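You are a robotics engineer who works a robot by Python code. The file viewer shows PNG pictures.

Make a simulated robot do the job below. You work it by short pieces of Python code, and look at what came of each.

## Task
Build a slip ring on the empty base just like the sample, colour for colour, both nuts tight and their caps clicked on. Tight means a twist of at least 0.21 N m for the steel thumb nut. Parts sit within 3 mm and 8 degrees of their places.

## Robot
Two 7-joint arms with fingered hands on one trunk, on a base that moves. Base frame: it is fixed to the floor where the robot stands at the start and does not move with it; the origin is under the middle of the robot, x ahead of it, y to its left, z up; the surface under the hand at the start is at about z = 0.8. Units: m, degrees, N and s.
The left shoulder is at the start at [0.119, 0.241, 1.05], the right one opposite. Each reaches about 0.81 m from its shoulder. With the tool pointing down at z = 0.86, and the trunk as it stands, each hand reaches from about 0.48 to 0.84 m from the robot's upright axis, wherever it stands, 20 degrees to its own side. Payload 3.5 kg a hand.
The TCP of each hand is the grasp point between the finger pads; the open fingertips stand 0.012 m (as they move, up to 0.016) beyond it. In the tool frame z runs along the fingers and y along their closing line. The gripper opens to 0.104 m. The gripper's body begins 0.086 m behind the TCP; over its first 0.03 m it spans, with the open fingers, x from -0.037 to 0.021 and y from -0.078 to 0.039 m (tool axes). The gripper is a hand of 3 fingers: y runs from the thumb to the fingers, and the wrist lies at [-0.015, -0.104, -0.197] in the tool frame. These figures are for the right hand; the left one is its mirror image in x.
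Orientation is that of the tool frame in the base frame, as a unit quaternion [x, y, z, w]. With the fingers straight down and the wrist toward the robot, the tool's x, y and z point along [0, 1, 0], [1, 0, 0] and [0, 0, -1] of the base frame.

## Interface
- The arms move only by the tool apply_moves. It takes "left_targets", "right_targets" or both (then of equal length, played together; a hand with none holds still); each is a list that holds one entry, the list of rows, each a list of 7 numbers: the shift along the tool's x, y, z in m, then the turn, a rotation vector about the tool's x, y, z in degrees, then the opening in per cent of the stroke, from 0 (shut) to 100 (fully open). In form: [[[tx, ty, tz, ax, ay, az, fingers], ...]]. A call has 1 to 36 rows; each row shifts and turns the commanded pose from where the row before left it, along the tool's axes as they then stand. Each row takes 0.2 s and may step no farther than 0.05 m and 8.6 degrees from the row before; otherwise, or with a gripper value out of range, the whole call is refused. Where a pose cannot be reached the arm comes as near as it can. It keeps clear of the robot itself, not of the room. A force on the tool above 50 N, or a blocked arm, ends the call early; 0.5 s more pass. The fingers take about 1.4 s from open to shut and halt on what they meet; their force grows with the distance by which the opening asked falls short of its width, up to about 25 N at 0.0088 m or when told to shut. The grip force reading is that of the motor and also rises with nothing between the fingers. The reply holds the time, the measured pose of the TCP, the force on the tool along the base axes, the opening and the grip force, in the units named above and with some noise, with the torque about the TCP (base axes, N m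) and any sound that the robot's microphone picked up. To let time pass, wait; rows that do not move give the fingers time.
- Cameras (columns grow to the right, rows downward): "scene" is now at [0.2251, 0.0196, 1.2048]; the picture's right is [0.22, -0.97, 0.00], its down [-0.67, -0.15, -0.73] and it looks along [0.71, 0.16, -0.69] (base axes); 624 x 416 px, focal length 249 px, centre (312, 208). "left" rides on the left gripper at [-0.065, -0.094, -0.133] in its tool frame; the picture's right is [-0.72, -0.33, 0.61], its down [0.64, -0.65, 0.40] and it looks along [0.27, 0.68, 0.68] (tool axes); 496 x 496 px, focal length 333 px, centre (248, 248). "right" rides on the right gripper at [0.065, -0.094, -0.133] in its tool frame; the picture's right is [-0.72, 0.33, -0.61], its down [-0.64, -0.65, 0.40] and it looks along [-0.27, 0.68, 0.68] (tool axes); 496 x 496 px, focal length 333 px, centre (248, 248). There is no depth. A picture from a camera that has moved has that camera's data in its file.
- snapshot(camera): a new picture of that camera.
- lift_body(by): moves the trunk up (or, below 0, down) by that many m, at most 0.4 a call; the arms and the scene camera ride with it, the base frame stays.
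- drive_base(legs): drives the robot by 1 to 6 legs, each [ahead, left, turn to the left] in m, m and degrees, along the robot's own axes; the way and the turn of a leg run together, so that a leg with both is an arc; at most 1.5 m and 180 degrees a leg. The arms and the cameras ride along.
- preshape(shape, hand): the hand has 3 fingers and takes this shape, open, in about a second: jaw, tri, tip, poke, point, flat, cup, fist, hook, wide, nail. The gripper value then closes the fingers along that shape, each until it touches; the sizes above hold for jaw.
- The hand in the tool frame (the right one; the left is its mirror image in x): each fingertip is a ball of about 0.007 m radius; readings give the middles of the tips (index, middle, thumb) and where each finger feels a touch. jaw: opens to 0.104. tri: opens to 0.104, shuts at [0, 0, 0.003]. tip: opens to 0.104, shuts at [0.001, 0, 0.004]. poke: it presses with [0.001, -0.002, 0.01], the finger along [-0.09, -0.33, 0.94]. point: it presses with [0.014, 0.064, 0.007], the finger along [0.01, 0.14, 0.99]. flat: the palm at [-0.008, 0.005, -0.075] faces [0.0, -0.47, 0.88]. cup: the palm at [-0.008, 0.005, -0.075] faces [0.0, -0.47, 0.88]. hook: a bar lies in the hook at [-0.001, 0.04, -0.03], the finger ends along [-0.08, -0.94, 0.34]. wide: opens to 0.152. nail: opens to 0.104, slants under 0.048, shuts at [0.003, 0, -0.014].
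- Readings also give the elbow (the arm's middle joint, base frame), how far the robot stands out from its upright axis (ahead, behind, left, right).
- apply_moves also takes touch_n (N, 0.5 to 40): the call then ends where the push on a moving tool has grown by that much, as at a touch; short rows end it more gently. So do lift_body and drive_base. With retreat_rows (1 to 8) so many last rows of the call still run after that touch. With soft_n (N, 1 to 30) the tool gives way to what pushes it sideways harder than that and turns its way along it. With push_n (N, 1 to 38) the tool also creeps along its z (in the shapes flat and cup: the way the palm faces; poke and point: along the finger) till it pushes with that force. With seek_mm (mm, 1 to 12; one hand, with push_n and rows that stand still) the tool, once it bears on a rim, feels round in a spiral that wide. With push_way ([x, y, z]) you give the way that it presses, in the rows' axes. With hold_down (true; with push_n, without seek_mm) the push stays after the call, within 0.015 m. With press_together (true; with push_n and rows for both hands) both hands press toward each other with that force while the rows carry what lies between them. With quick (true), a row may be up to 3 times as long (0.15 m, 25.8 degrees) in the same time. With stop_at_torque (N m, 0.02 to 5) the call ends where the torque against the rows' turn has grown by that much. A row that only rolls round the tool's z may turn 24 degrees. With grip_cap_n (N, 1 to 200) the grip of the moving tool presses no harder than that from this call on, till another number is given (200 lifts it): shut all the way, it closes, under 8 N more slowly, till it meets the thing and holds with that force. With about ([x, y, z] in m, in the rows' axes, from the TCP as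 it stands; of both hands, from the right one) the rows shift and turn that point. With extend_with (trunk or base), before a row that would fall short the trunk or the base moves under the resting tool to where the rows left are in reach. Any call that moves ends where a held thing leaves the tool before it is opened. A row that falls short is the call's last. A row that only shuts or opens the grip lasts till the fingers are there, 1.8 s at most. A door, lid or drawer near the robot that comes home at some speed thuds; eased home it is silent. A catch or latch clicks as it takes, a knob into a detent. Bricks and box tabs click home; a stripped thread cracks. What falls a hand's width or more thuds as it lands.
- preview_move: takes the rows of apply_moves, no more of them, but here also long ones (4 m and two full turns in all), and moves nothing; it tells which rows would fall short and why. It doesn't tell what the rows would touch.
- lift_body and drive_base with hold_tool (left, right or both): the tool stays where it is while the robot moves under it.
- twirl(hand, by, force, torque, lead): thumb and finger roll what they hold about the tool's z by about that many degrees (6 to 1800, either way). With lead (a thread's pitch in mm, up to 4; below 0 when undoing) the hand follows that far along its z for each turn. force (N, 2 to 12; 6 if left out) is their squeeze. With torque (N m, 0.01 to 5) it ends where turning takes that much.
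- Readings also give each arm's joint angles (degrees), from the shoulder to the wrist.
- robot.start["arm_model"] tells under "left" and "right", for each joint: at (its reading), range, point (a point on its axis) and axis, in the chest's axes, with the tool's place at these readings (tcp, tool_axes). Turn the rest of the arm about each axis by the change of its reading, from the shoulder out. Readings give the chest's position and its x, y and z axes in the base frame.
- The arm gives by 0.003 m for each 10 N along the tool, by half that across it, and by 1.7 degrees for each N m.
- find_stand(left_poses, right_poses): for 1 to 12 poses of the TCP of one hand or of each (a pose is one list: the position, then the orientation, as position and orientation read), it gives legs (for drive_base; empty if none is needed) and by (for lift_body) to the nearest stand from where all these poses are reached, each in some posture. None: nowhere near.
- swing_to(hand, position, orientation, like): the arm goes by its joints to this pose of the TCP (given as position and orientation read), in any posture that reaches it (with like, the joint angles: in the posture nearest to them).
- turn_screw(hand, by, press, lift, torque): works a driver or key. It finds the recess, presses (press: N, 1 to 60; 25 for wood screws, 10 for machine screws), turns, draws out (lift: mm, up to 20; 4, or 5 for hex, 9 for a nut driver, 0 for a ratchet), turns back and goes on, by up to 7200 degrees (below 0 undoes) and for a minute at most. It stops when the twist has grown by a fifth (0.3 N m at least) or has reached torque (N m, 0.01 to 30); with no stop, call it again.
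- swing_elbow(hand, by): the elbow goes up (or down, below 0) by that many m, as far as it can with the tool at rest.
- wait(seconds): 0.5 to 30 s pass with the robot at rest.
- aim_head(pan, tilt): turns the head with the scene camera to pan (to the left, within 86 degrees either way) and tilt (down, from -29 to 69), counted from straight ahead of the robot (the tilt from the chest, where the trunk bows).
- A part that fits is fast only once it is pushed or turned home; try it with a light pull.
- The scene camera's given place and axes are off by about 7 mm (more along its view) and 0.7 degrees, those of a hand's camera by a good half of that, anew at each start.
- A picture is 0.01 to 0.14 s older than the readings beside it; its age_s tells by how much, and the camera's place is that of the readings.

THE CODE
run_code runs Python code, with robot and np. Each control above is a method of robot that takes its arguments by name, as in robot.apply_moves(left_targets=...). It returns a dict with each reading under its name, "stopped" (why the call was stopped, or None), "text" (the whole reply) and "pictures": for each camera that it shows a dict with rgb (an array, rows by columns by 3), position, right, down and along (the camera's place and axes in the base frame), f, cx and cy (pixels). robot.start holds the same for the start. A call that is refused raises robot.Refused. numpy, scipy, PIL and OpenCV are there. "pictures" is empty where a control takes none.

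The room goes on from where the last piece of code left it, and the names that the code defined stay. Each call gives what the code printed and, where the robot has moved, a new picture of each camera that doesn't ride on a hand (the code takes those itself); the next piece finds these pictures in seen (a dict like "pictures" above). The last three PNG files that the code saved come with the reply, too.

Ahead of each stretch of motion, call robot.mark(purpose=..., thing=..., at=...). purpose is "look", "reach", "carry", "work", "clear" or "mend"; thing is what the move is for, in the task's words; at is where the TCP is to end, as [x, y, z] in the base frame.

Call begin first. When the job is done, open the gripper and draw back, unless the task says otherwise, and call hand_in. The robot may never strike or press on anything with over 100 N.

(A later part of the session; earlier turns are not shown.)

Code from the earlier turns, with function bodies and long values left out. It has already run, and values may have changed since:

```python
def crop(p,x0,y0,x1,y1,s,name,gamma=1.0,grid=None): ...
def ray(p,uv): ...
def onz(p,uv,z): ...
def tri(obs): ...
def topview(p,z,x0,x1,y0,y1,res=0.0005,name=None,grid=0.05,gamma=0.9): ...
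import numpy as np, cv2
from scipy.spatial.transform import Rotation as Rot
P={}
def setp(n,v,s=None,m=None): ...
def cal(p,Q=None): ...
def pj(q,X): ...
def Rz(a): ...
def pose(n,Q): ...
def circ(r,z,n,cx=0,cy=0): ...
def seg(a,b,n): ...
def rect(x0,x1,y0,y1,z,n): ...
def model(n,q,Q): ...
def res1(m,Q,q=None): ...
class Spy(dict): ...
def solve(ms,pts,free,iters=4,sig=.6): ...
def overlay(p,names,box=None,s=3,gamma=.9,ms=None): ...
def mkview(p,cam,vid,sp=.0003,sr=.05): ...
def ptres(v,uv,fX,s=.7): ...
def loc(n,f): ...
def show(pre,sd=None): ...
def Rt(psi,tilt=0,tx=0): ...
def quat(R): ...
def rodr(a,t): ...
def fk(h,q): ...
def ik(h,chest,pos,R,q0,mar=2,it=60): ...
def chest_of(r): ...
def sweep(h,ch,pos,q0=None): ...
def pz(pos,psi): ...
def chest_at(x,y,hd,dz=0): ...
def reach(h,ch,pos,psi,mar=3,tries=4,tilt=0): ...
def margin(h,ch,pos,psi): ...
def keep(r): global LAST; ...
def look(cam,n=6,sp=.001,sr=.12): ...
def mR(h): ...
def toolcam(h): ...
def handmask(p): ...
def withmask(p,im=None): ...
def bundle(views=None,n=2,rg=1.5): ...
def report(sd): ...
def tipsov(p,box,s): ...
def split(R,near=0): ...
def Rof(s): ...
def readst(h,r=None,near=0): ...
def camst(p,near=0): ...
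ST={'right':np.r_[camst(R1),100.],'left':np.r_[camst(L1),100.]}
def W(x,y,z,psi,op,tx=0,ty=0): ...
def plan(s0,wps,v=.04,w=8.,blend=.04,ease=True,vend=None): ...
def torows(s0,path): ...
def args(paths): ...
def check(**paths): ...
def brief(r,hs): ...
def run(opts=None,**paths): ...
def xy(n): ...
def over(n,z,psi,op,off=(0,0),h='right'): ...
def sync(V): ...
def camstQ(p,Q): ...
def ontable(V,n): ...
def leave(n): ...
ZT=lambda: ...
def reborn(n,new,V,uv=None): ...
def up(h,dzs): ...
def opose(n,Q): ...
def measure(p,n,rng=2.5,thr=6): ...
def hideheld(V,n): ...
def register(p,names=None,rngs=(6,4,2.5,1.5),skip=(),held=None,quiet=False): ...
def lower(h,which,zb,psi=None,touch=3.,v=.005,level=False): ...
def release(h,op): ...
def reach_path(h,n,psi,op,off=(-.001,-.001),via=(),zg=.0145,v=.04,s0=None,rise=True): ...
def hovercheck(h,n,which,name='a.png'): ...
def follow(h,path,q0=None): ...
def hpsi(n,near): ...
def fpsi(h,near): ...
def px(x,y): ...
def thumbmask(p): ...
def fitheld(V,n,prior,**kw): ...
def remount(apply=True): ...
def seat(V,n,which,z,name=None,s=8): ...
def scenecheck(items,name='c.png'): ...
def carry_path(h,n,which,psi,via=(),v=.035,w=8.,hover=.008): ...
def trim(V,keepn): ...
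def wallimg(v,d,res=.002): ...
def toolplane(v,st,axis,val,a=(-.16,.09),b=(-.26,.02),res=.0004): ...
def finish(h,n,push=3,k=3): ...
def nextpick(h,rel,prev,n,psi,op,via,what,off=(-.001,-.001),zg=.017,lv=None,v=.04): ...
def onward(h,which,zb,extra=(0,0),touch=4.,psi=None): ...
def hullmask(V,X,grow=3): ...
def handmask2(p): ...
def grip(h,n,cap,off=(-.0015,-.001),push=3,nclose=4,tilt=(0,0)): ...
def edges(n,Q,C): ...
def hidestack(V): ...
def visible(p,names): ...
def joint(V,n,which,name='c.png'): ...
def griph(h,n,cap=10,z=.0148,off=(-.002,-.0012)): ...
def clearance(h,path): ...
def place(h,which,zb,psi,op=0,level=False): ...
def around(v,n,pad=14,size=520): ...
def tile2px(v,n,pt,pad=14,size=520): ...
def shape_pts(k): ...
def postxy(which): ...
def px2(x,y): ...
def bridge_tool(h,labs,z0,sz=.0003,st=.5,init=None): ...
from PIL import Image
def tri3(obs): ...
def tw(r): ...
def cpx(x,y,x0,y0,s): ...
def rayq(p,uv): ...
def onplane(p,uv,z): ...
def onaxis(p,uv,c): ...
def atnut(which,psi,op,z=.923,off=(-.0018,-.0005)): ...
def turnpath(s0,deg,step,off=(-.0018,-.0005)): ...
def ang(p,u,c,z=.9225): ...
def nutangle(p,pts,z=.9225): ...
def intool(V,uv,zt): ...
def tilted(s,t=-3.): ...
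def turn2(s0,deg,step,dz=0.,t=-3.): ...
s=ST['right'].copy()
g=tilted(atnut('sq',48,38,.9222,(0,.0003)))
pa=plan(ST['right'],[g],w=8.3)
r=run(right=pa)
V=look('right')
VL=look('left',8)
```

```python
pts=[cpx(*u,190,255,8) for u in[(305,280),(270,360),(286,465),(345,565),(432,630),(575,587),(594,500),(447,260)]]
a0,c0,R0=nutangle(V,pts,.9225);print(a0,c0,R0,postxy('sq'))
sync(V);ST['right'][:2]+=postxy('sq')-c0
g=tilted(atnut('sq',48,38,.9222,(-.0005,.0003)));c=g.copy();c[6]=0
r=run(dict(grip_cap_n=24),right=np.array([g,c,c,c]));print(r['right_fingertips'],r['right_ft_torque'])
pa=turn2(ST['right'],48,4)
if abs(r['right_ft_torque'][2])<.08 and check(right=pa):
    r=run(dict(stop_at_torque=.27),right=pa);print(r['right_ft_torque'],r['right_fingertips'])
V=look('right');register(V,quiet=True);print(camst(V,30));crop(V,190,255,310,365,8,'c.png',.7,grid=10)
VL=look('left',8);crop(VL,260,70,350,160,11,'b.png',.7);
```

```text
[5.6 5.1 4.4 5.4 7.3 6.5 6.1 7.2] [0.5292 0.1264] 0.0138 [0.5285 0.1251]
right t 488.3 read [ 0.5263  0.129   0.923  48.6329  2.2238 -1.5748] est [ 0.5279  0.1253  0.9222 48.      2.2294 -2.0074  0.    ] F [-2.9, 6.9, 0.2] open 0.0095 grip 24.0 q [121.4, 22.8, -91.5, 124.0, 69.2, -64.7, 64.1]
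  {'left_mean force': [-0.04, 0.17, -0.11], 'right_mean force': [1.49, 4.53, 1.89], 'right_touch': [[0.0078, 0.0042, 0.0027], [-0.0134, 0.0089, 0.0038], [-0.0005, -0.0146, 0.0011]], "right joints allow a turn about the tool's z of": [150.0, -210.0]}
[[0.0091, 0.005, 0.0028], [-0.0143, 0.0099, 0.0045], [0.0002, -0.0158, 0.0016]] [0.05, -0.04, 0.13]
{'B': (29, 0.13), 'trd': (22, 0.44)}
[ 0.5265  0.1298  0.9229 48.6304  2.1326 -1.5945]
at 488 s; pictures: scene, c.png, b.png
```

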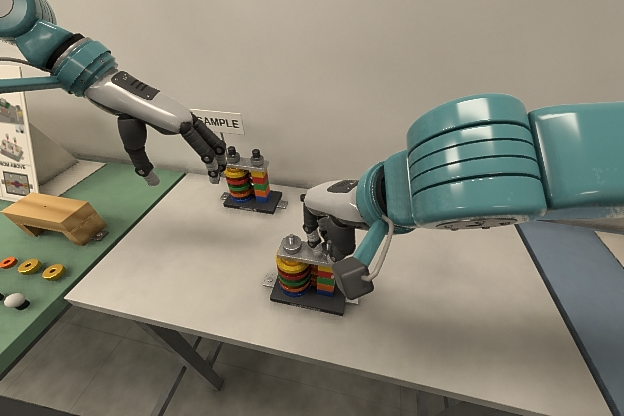

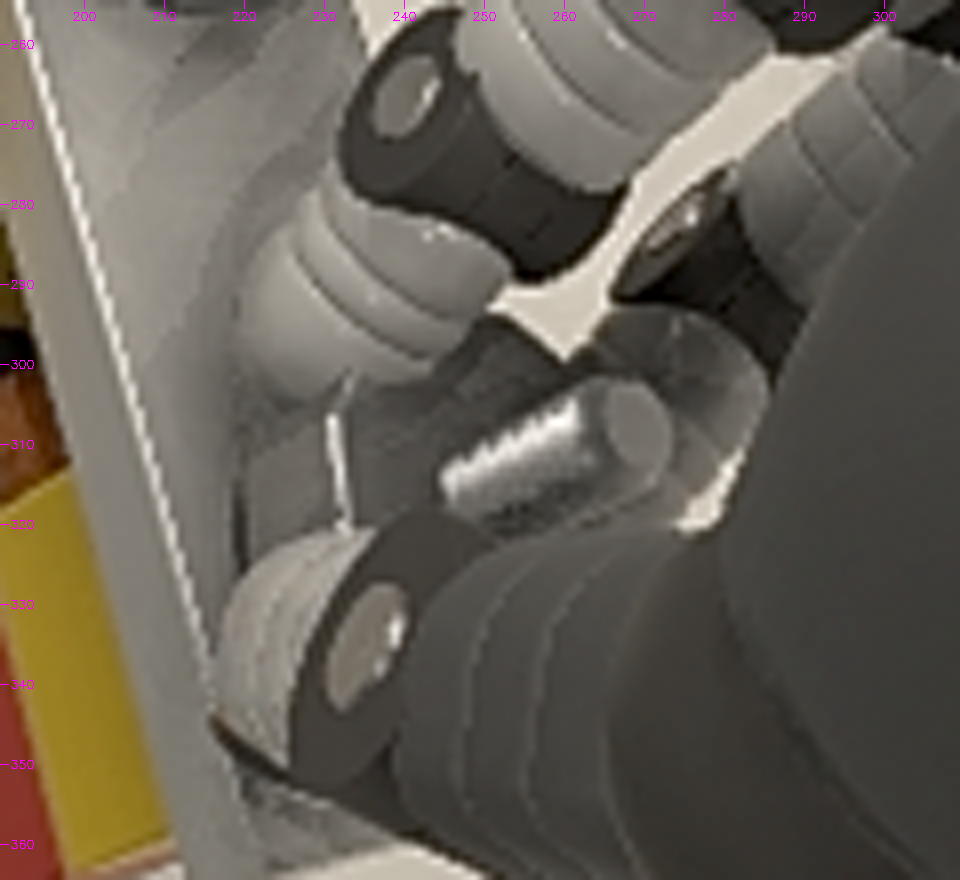

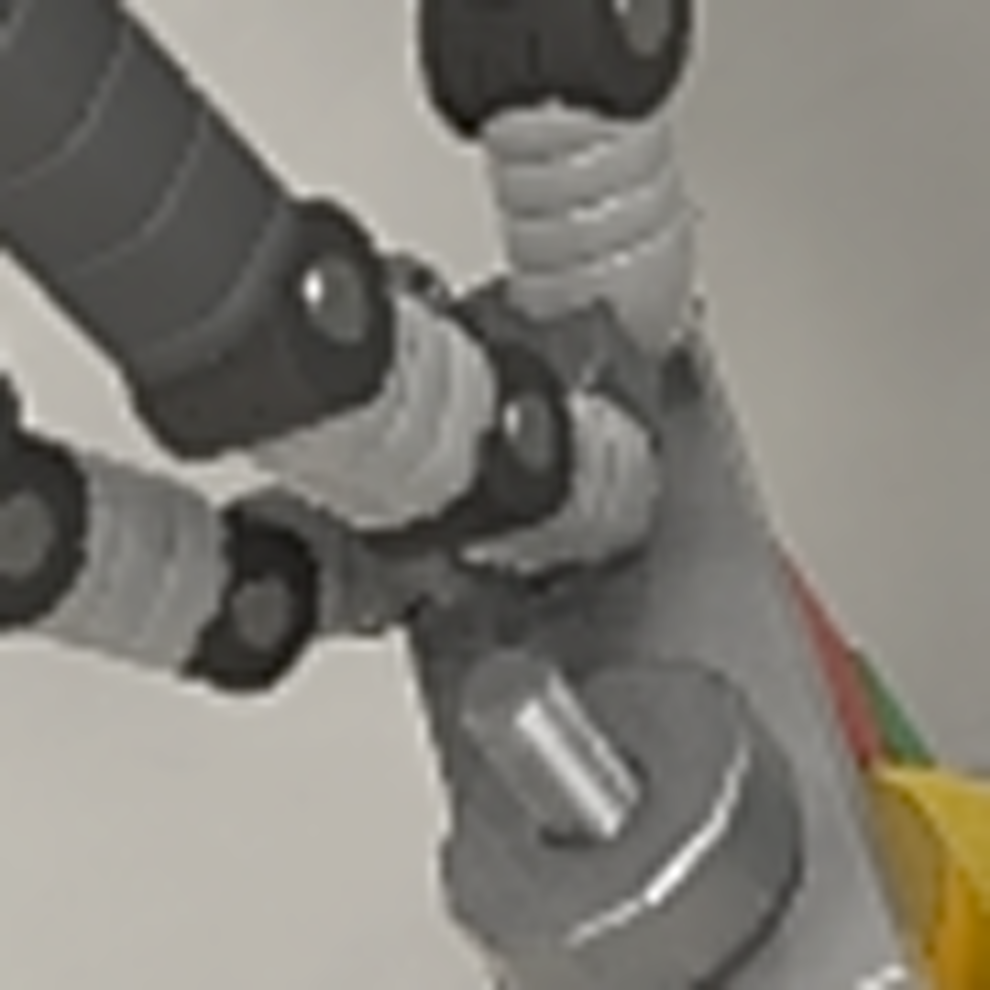

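```python
robot.mark(purpose='mend',thing='steel thumb nut',at=[float(x) for x in g[:3]])
r=release('right',36)
V=look('right');register(V,quiet=True);print(camst(V,48),g)
crop(V,190,255,310,365,8,'c.png',.7,grid=10);print(r['right_fingertips'])
```

```text
right t 490.7 read [ 0.527   0.1279  0.9238 48.6329  2.2238 -1.5748] est [ 0.5279  0.1253  0.9222 48.      2.2294 -2.0074 36.    ] F [0.3, 0.2, 0.7] open 0.0381 grip 0.2 q [121.4, 22.9, -91.4, 124.0, 69.3, -64.7, 64.0]
  {'left_mean force': [0.13, 0.06, 0.06], 'right_mean force': [-3.13, 4.17, 1.46], "right joints allow a turn about the tool's z of": [150.0, -210.0]}
{'B': (29, 0.13), 'trd': (22, 0.31), 'tsq': (6, 0.38)}
[ 0.5271  0.1286  0.9229 48.5484  2.1536 -1.5628] [ 0.5279  0.1253  0.9222 48.      2.2294 -2.0074 38.    ]
[[0.0089, 0.0265, 0.0038], [-0.009, 0.026, 0.004], [0.0003, -0.0277, 0.0028]]
at 491 s; pictures: scene, c.png
```

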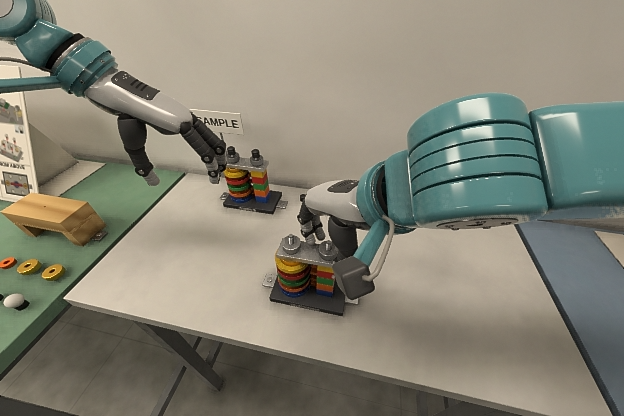

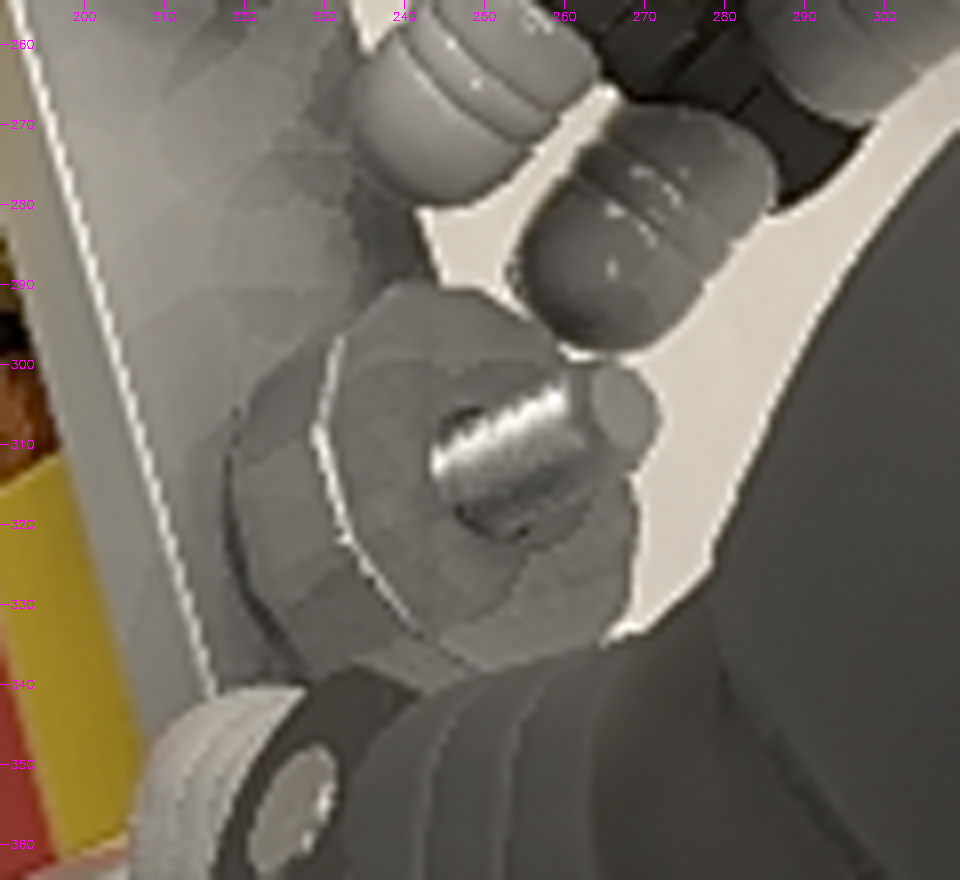

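```python
pts=[cpx(*u,190,255,8) for u in[(343,335),(318,435),(345,542),(418,632),(632,605),(640,515),(483,290),(400,282)]]
a0,c0,R0=nutangle(V,pts,.9225);print(a0,c0,R0,postxy('sq'))
pos,R=camstQ(V,P);print('nut in tool',R.T@(np.r_[c0,.9225]-pos))
sync(V);ST['right'][:2]+=postxy('sq')-c0
g=tilted(atnut('sq',48,36,.9224,(.0002,.0003)));print(g-ST['right'])
r=run(right=np.array([g,g]))
V=look('right');register(V,quiet=True);print(camst(V,48),g)
crop(V,190,255,310,365,8,'c.png',.7,grid=10);
```

```text
[12.7 15.4 14.4 15.6 14.8 13.3 11.5 12.9] [0.5294 0.1265] 0.0139 [0.5285 0.1251]
nut in tool [-0.0031 -0.0001  0.0004]
[ 0.0022 -0.0025 -0.0005 -0.5484  0.0758 -0.4446  0.    ]
right t 491.4 read [ 0.531   0.1233  0.9226 47.398   2.0638 -2.2813] est [ 0.5285  0.1248  0.9224 48.      2.2294 -2.0074 36.    ] F [0.1, 0.7, 0.9] open 0.0381 grip 0.0 q [121.4, 23.4, -91.8, 124.6, 68.1, -65.5, 65.2]
  {"right joints allow a turn about the tool's z of": [150.0, -210.0]}
{'B': (28, 0.18), 'trd': (24, 0.38), 'tsq': (12, 0.44)}
[ 0.5305  0.1238  0.9213 47.3491  1.9088 -2.2398] [ 0.5285  0.1248  0.9224 48.      2.2294 -2.0074 36.    ]
at 491 s; pictures: scene, c.png
```

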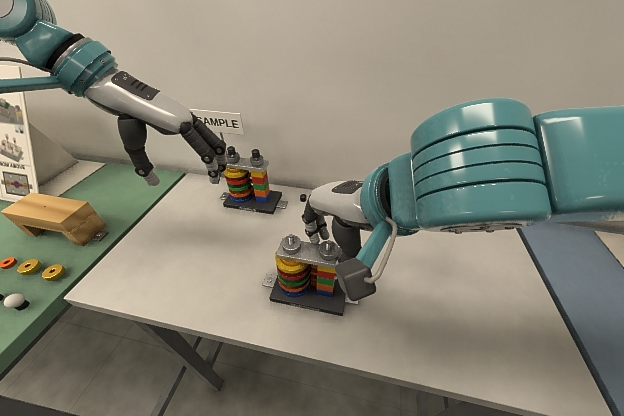

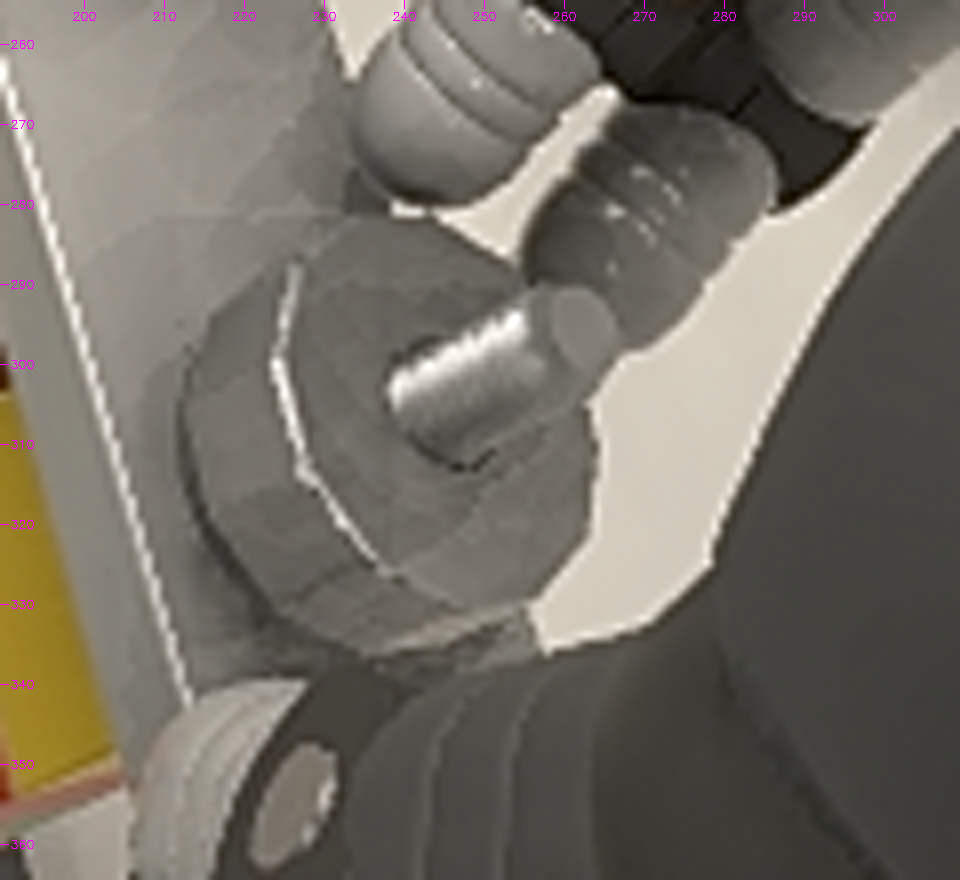

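```python
pts=[cpx(*u,190,255,8) for u in[(297,265),(276,365),(303,470),(385,572),(590,540),(598,450),(430,215),(525,605)]]
a0,c0,R0=nutangle(V,pts,.9225);print(a0,c0,R0,postxy('sq'))
pos,R=camstQ(V,P);print('nut in tool',R.T@(np.r_[c0,.9225]-pos))
sync(V);ST['right'][:2]+=postxy('sq')-c0
g=tilted(atnut('sq',47.4,36,.9221,(.0006,.0003)));print(g-ST['right']);c=g.copy();c[6]=0
robot.mark(purpose='work',thing='steel thumb nut',at=[float(x) for x in g[:3]])
r=run(dict(grip_cap_n=14),right=np.array([g,g,c,c,c]));print(r['right_fingertips'],r['right_ft_torque'])
V=look('right');register(V,quiet=True);print(camst(V,48),g)
crop(V,190,255,310,365,8,'c.png',.7,grid=10);
```

```text
[12.9 15.1 13.8 18.8 13.1 11.9 15.   8.2] [0.5293 0.1262] 0.0138 [0.5285 0.1251]
nut in tool [ 0.0025  0.001  -0.0011]
[-0.0009  0.0017  0.0008  0.0509  0.2995  0.2092  0.    ]
right t 494.2 read [ 0.5319  0.1247  0.9225 47.2912  2.1259 -2.4308] est [ 0.5288  0.1245  0.9221 47.4     2.2083 -2.0306  0.    ] F [4.3, 0.2, 4.1] open 0.0123 grip 14.0 q [121.5, 23.1, -91.6, 124.4, 67.9, -65.6, 65.5]
  {'left_mean force': [-0.07, 0.09, -0.01], 'right_mean force': [1.92, -0.27, 2.75], 'right_touch': [[0.0086, 0.0098, 0.0043], [-0.0062, 0.0084, 0.0093], [0.0015, -0.014, 0.0019]], "right joints allow a turn about the tool's z of": [150.0, -210.0]}
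[[0.0087, 0.0106, 0.0039], [-0.0089, 0.0104, 0.0042], [0.0015, -0.0151, 0.0022]] [0.02, -0.12, 0.0]
{'B': (29, 0.12), 'trd': (23, 0.34), 'tsq': (2, 0.9)}
[ 0.5312  0.1259  0.9233 47.2636  2.1133 -2.5417] [ 0.5288  0.1245  0.9221 47.4     2.2083 -2.0306 36.    ]
at 494 s; pictures: scene, c.png
```

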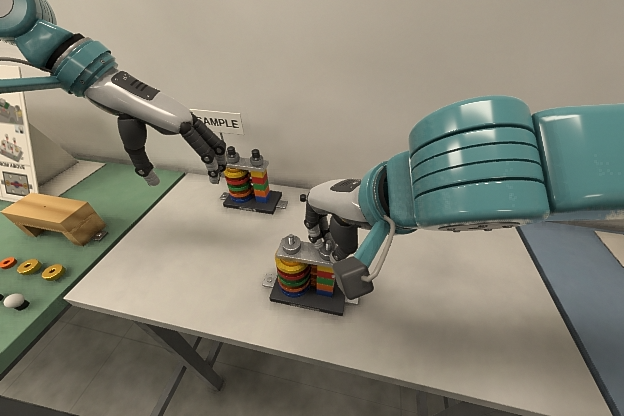

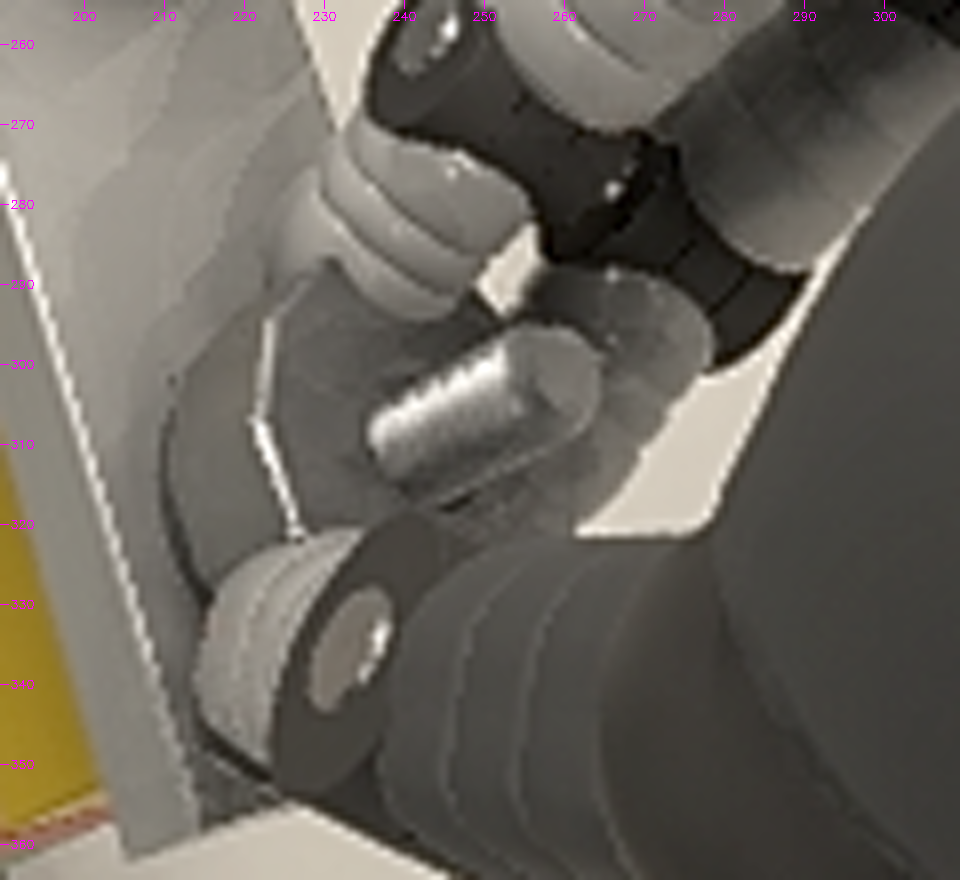

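```python
pa=turn2(ST['right'],48,4,.0003)
if check(right=pa):
    r=run(dict(stop_at_torque=.27,grip_cap_n=23),right=pa);print(r['right_ft_torque'],r['right_fingertips'])
V=look('right');register(V,quiet=True);print(camst(V,30));crop(V,190,255,310,365,8,'c.png',.7,grid=10)
VL=look('left',8);crop(VL,260,70,350,160,11,'b.png',.7);
```

```text
right 12 rows; near: {'sq': (0.004, 'thumb'), 'rd': (0.022, 'pip')}
right t 497.0 read [ 0.5321  0.1215  0.9221 -0.8104 -0.0229 -3.2406] est [ 0.5288  0.1245  0.9224 -0.6    -0.0314 -2.9998  0.    ] F [4.3, -6.2, 2.0] open 0.0007 grip 22.8 q [125.8, 5.5, -92.5, 118.5, 70.9, -97.9, 115.3]
  {'right_touch': [[0.015, 0.0042, 0.0046], [-0.0085, 0.0031, 0.0059], [-0.0077, -0.0087, 0.0012]], "right joints allow a turn about the tool's z of": [90.0, -250.0]}
[0.02, -0.05, 0.0] [[0.0135, 0.006, 0.0041], [-0.0099, 0.0037, 0.005], [-0.0092, -0.0101, 0.001]]
{'c1': (30, 0.13), 'B': (11, 0.11), 'trd': (25, 0.73), 'tsq': (5, 1.44)}
[ 0.5348  0.1214  0.9212 -0.7135 -0.0202 -3.3541]
at 497 s; pictures: scene, c.png, b.png
```

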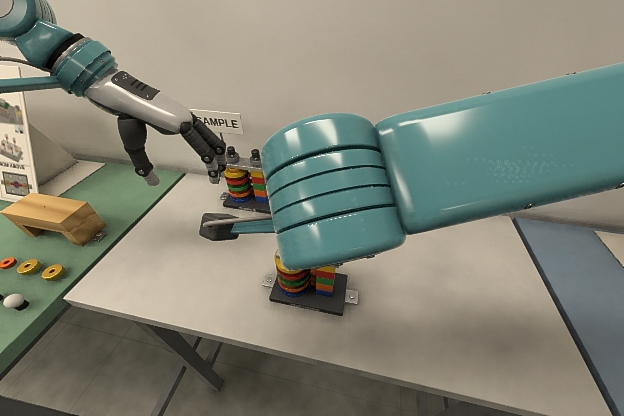

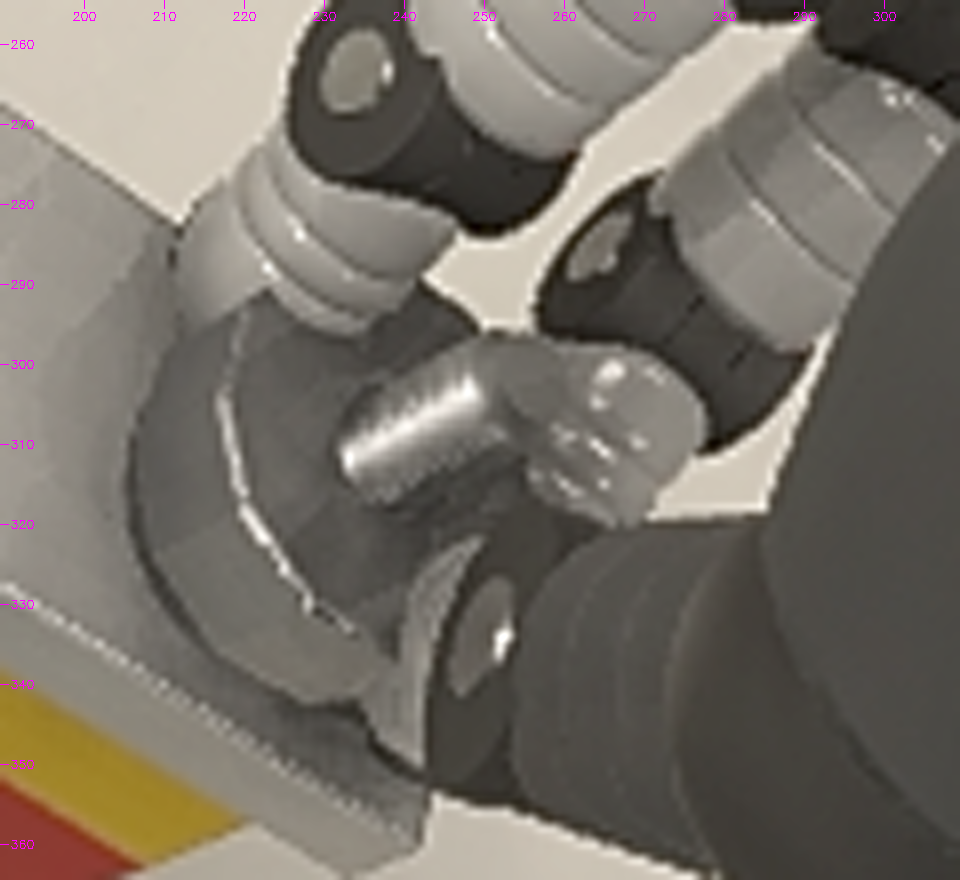

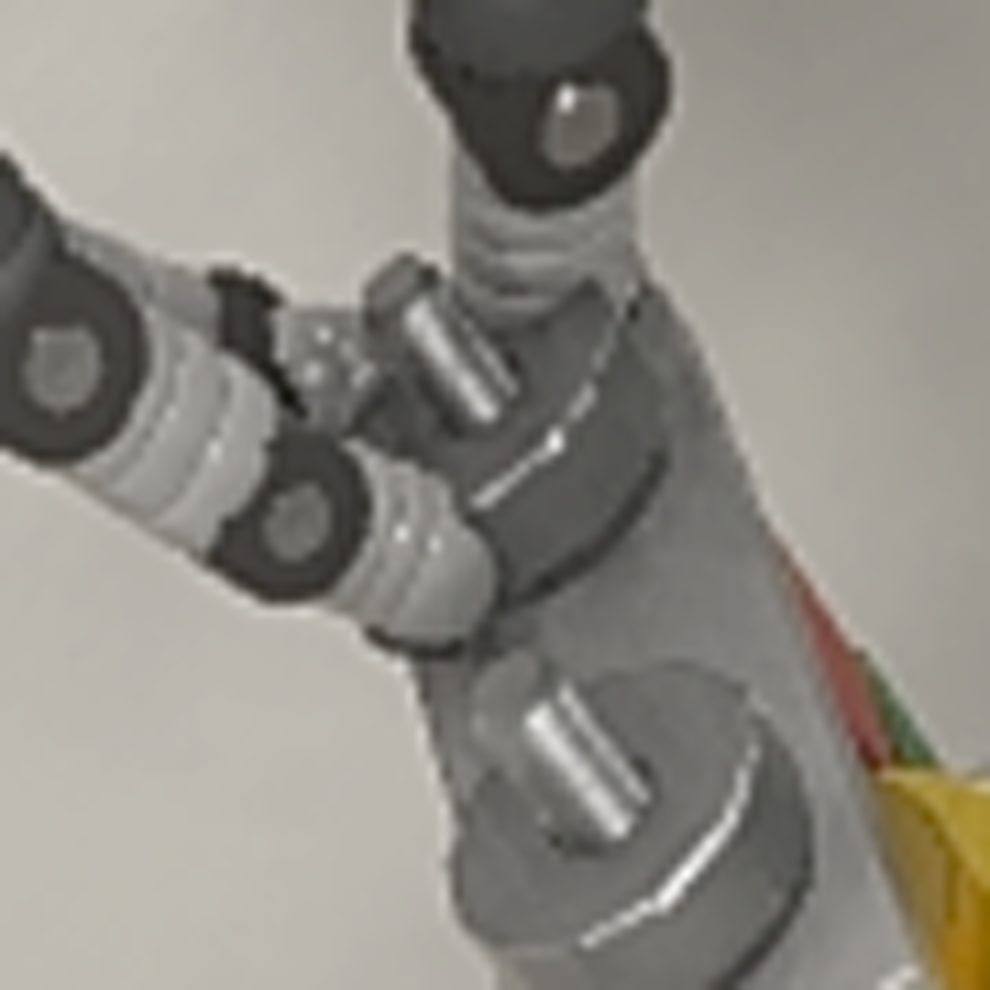

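```python
Vp=V
r=release('right',38)
g=tilted(atnut('sq',36,38,.9224,(.0003,.0003)))
pa=plan(ST['right'],[g],w=8.3)
r=run(right=pa);print(r['right_fingertips'])
V=look('right');register(V,quiet=True);print(camst(V,36),g)
crop(V,190,255,310,365,8,'c.png',.7,grid=10)
VL=look('left',8);crop(VL,260,70,350,160,11,'b.png',.7);
```

```text
right t 499.4 read [ 0.533   0.1218  0.923  -1.0542  0.049  -3.4866] est [ 0.533   0.1218  0.923  -1.0542  0.049  -3.4866 38.    ] F [0.1, -0.2, 0.1] open 0.0399 grip 0.0 q [125.8, 5.6, -92.6, 118.7, 70.8, -98.0, 115.6]
  {'left_mean force': [0.12, -0.31, 0.02], 'right_mean force': [-0.22, 0.34, 0.42], "right joints allow a turn about the tool's z of": [100.0, -250.0]}
right t 501.2 read [ 0.5253  0.1267  0.9205 36.7674  1.638  -1.8461] est [ 0.5285  0.1247  0.9224 36.      1.7634 -2.4271 38.    ] F [-0.4, -0.8, 1.4] open 0.0399 grip 0.1 q [121.2, 18.9, -91.2, 125.1, 65.3, -74.2, 78.9]
  {"right joints allow a turn about the tool's z of": [130.0, -220.0]}
[[0.0093, 0.0272, 0.004], [-0.0094, 0.0267, 0.0039], [0.0002, -0.0279, 0.0029]]
{'B': (28, 0.12), 'trd': (24, 0.31), 'tsq': (6, 0.7)}
[ 0.5256  0.1287  0.9211 36.734   1.4787 -1.9589] [ 0.5285  0.1247  0.9224 36.      1.7634 -2.4271 38.    ]
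at 501 s; pictures: scene, c.png, b.png
```

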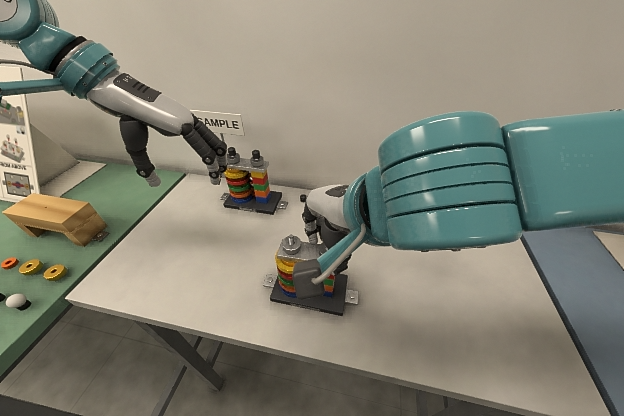

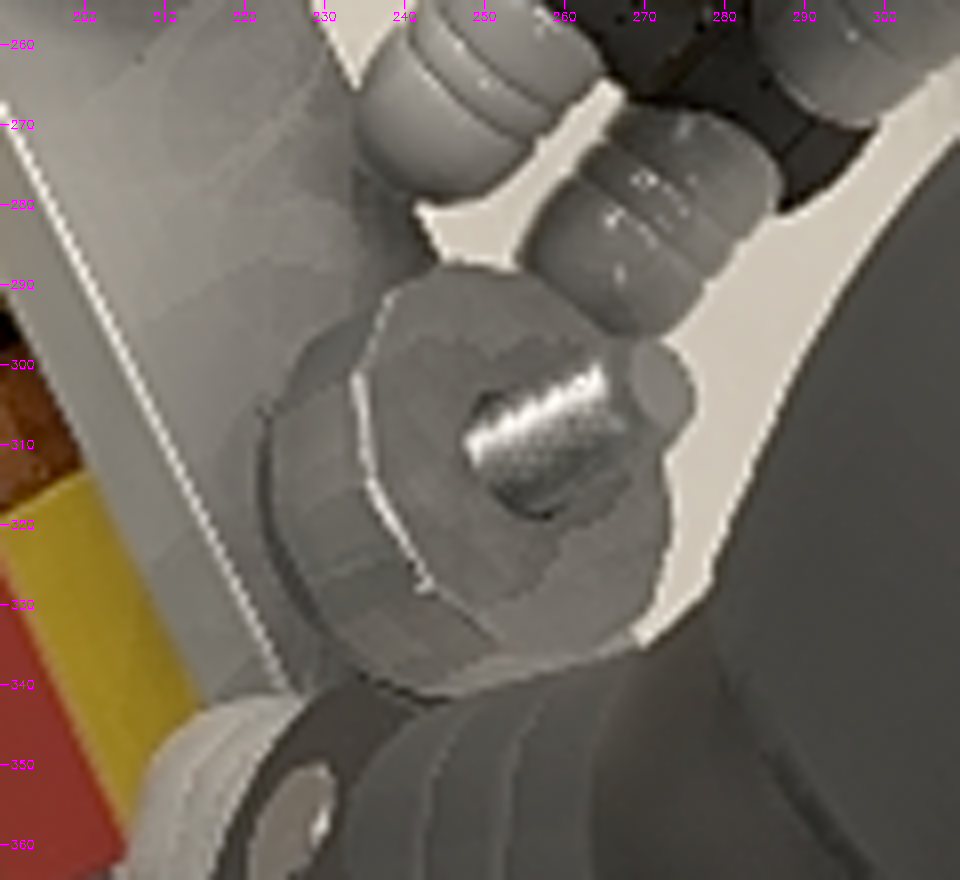

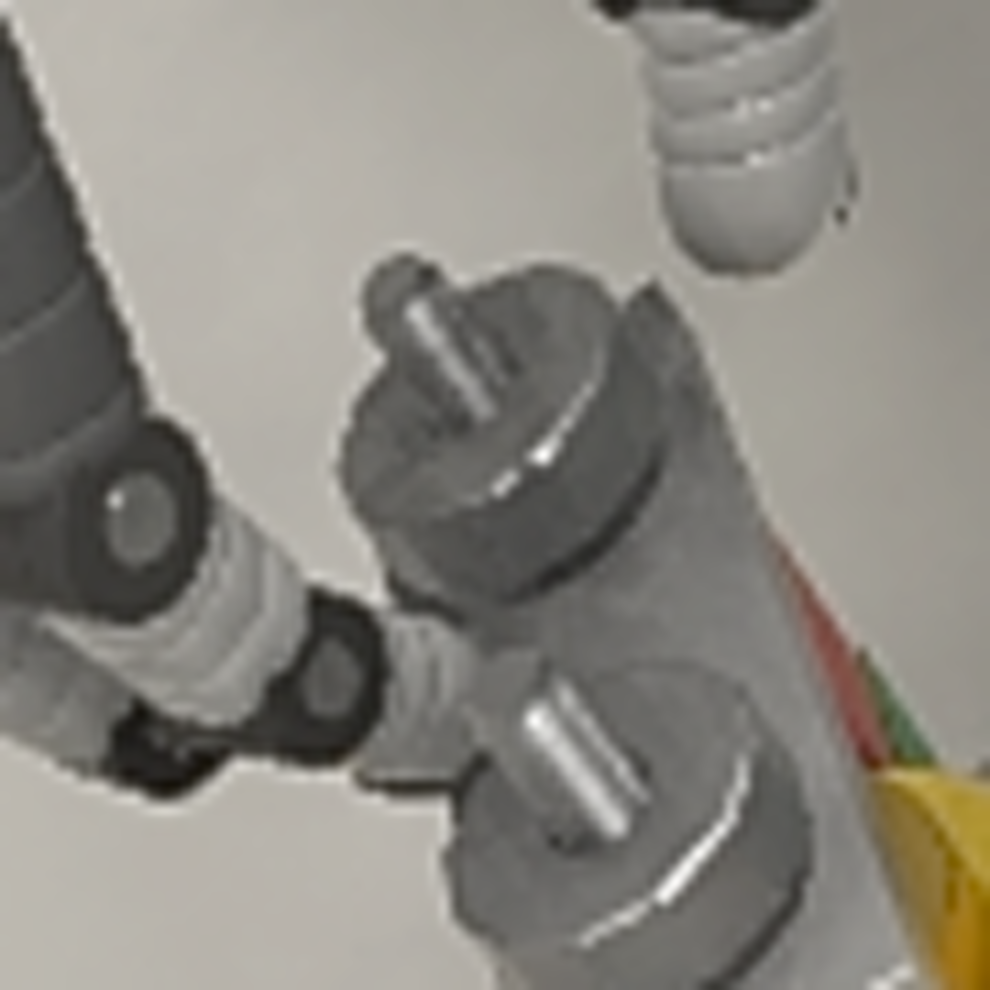

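```python
pts=[cpx(*u,190,255,8) for u in[(390,293),(357,375),(370,485),(428,587),(503,645),(655,590),(672,515),(522,272),(448,263)]]
a0,c0,R0=nutangle(V,pts,.9225);print(a0,c0,R0,postxy('sq'))
pos,R=camstQ(V,P);print('nut in tool',R.T@(np.r_[c0,.9225]-pos))
print(nutangle(Vp,[cpx(*u,190,255,8) for u in[(222,400),(245,510),(310,608),(250,305),(420,280),(480,330)]]))
Image.fromarray(overlay(V,V['objs']+['tsq'],(100,160,350,410),4,.8)).save('a.png')
```

```text
[22.2 22.4 23.4 24.5 22.2 29.2 25.2 27.  25.8] [0.5294 0.1265] 0.0137 [0.5285 0.1251]
nut in tool [-0.004   0.0018 -0.0013]
(array([22.5, 22.9, 23.6, 20.7, 11.8, 17.5]), array([0.5298, 0.1262]), 0.0134)
at 501 s; pictures: a.png
```

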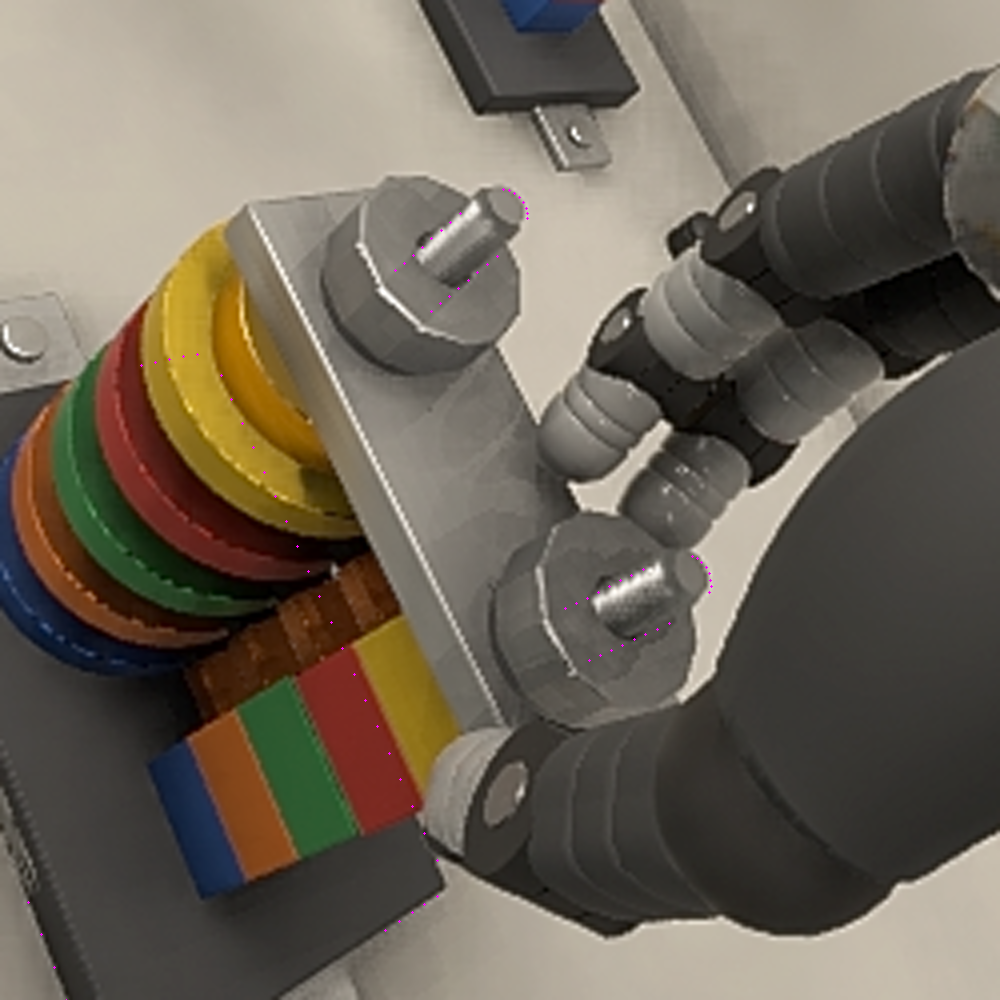

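```python
sync(V);ST['right'][:2]+=postxy('sq')-c0
g=tilted(atnut('sq',36.7,36,.9222,(.0003,.0003)),-2.5);print(g-ST['right'])
robot.mark(purpose='work',thing='steel thumb nut',at=[float(x) for x in g[:3]])
r=run(right=np.array([g,g]))
V=look('right');register(V,quiet=True);print(camst(V,36),g)
crop(V,190,255,310,365,8,'c.png',.7,grid=10);
```

```text
[ 0.0037 -0.0026  0.0011 -0.034   0.0154 -0.0456 -2.    ]
right t 502.0 read [ 0.529   0.1256  0.9229 36.6135  1.6363 -1.8491] est [ 0.5285  0.1247  0.9222 36.7     1.4941 -2.0044 36.    ] F [0.3, 0.7, 0.8] open 0.0387 grip 0.0 q [121.2, 19.6, -91.1, 124.8, 65.6, -73.9, 78.0]
  {"right joints allow a turn about the tool's z of": [130.0, -220.0]}
{'B': (28, 0.13), 'trd': (24, 0.41), 'tsq': (6, 0.61)}
[ 0.5291  0.1263  0.9225 36.6106  1.5267 -1.9178] [ 0.5285  0.1247  0.9222 36.7     1.4941 -2.0044 36.    ]
at 502 s; pictures: scene, c.png
```

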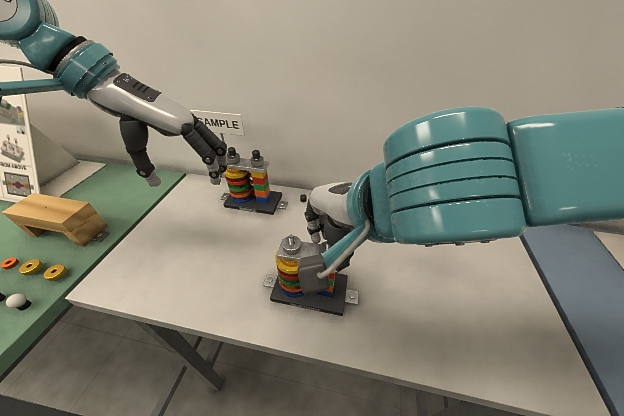

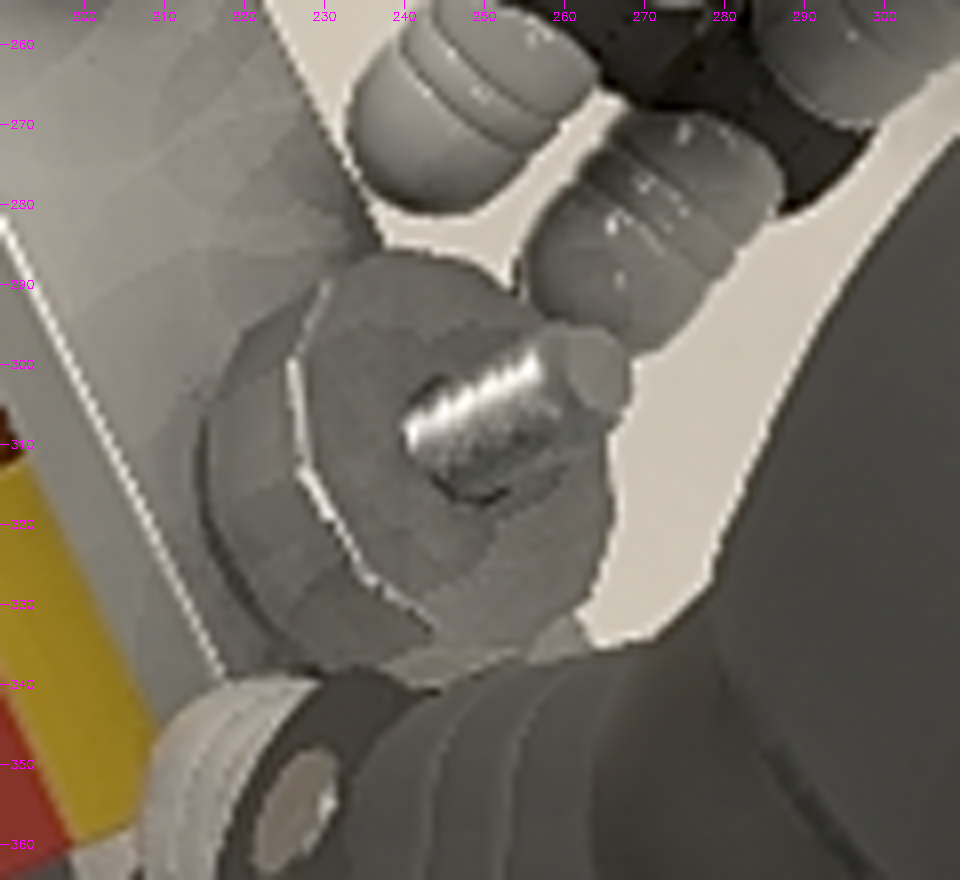

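```python
c=ST['right'].copy();c[6]=0
r=run(dict(grip_cap_n=16),right=np.array([c,c]));print(r['right_fingertips'],r['right_ft_torque'])
f=np.array(r['right_fingertips'])
def roll(s0,degs):
    out=[];s=s0.copy()
    for d in degs:
        R=Rof(s)@Rot.from_rotvec([0,0,np.radians(d)]).as_matrix();s=np.r_[s[:3],split(R,s[3]-d),s[6]];out.append(s)
    return np.array(out)
if abs(f[0,1]-f[1,1])<.0035 and abs(r['right_ft_torque'][2])<.07:
    pa=roll(ST['right'],[13,13]);print(np.round(torows(ST['right'],pa),4))
    Scmd=pa[-1].copy()
    r=run(dict(stop_at_torque=.27,grip_cap_n=23),right=pa);print(r['right_ft_torque'],r['right_fingertips'])
V=look('right');register(V,quiet=True);print(camst(V,30));crop(V,190,255,310,365,8,'c.png',.7,grid=10)
VL=look('left',8);crop(VL,260,70,350,160,11,'b.png',.7);
```

```text
right t 503.8 read [ 0.5279  0.1245  0.9229 36.6135  1.6363 -1.8491] est [ 0.5285  0.1247  0.9222 36.7     1.4941 -2.0044  0.    ] F [1.0, -5.9, 11.4] open 0.0138 grip 14.3 q [121.3, 19.7, -91.0, 124.8, 65.8, -73.9, 77.9]
  {'left_mean force': [-0.07, -0.03, 0.2], 'right_mean force': [0.71, -0.96, 1.67], 'right_touch': [[0.0081, 0.0119, 0.0037], [-0.0071, 0.0108, 0.0038], [-0.0002, -0.0122, 0.003]], "right joints allow a turn about the tool's z of": [130.0, -220.0]}
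[[0.0086, 0.0155, 0.0048], [-0.0084, 0.0129, 0.0038], [-0.0007, -0.0146, 0.003]] [0.16, -0.25, -0.02]
[[ 0.  0.  0.  0. -0. 13.  0.]
 [ 0.  0.  0. -0.  0. 13.  0.]]
right t 504.7 read [ 0.5284  0.1254  0.922  10.7999  1.8734 -2.5913] est [ 0.5285  0.1247  0.9222 10.7     1.4941 -2.0044  0.    ] F [0.8, -0.4, 1.3] open 0.0093 grip 22.8 q [125.1, 10.3, -91.6, 122.5, 67.8, -90.5, 105.8]
  {'right_touch': [[0.0084, 0.0098, 0.0031], [-0.0067, 0.0097, 0.0091], [-0.0081, -0.011, 0.0012]], "right joints allow a turn about the tool's z of": [110.0, -240.0]}
[0.04, -0.09, 0.17] [[0.0087, 0.0102, 0.003], [-0.0099, 0.0118, 0.0037], [-0.0084, -0.0116, 0.0005]]
{'c1': (29, 0.11), 'B': (11, 0.18), 'trd': (21, 0.3)}
[ 0.5293  0.1256  0.923  10.873   1.8193 -2.5496]
at 505 s; pictures: scene, c.png, b.png
```

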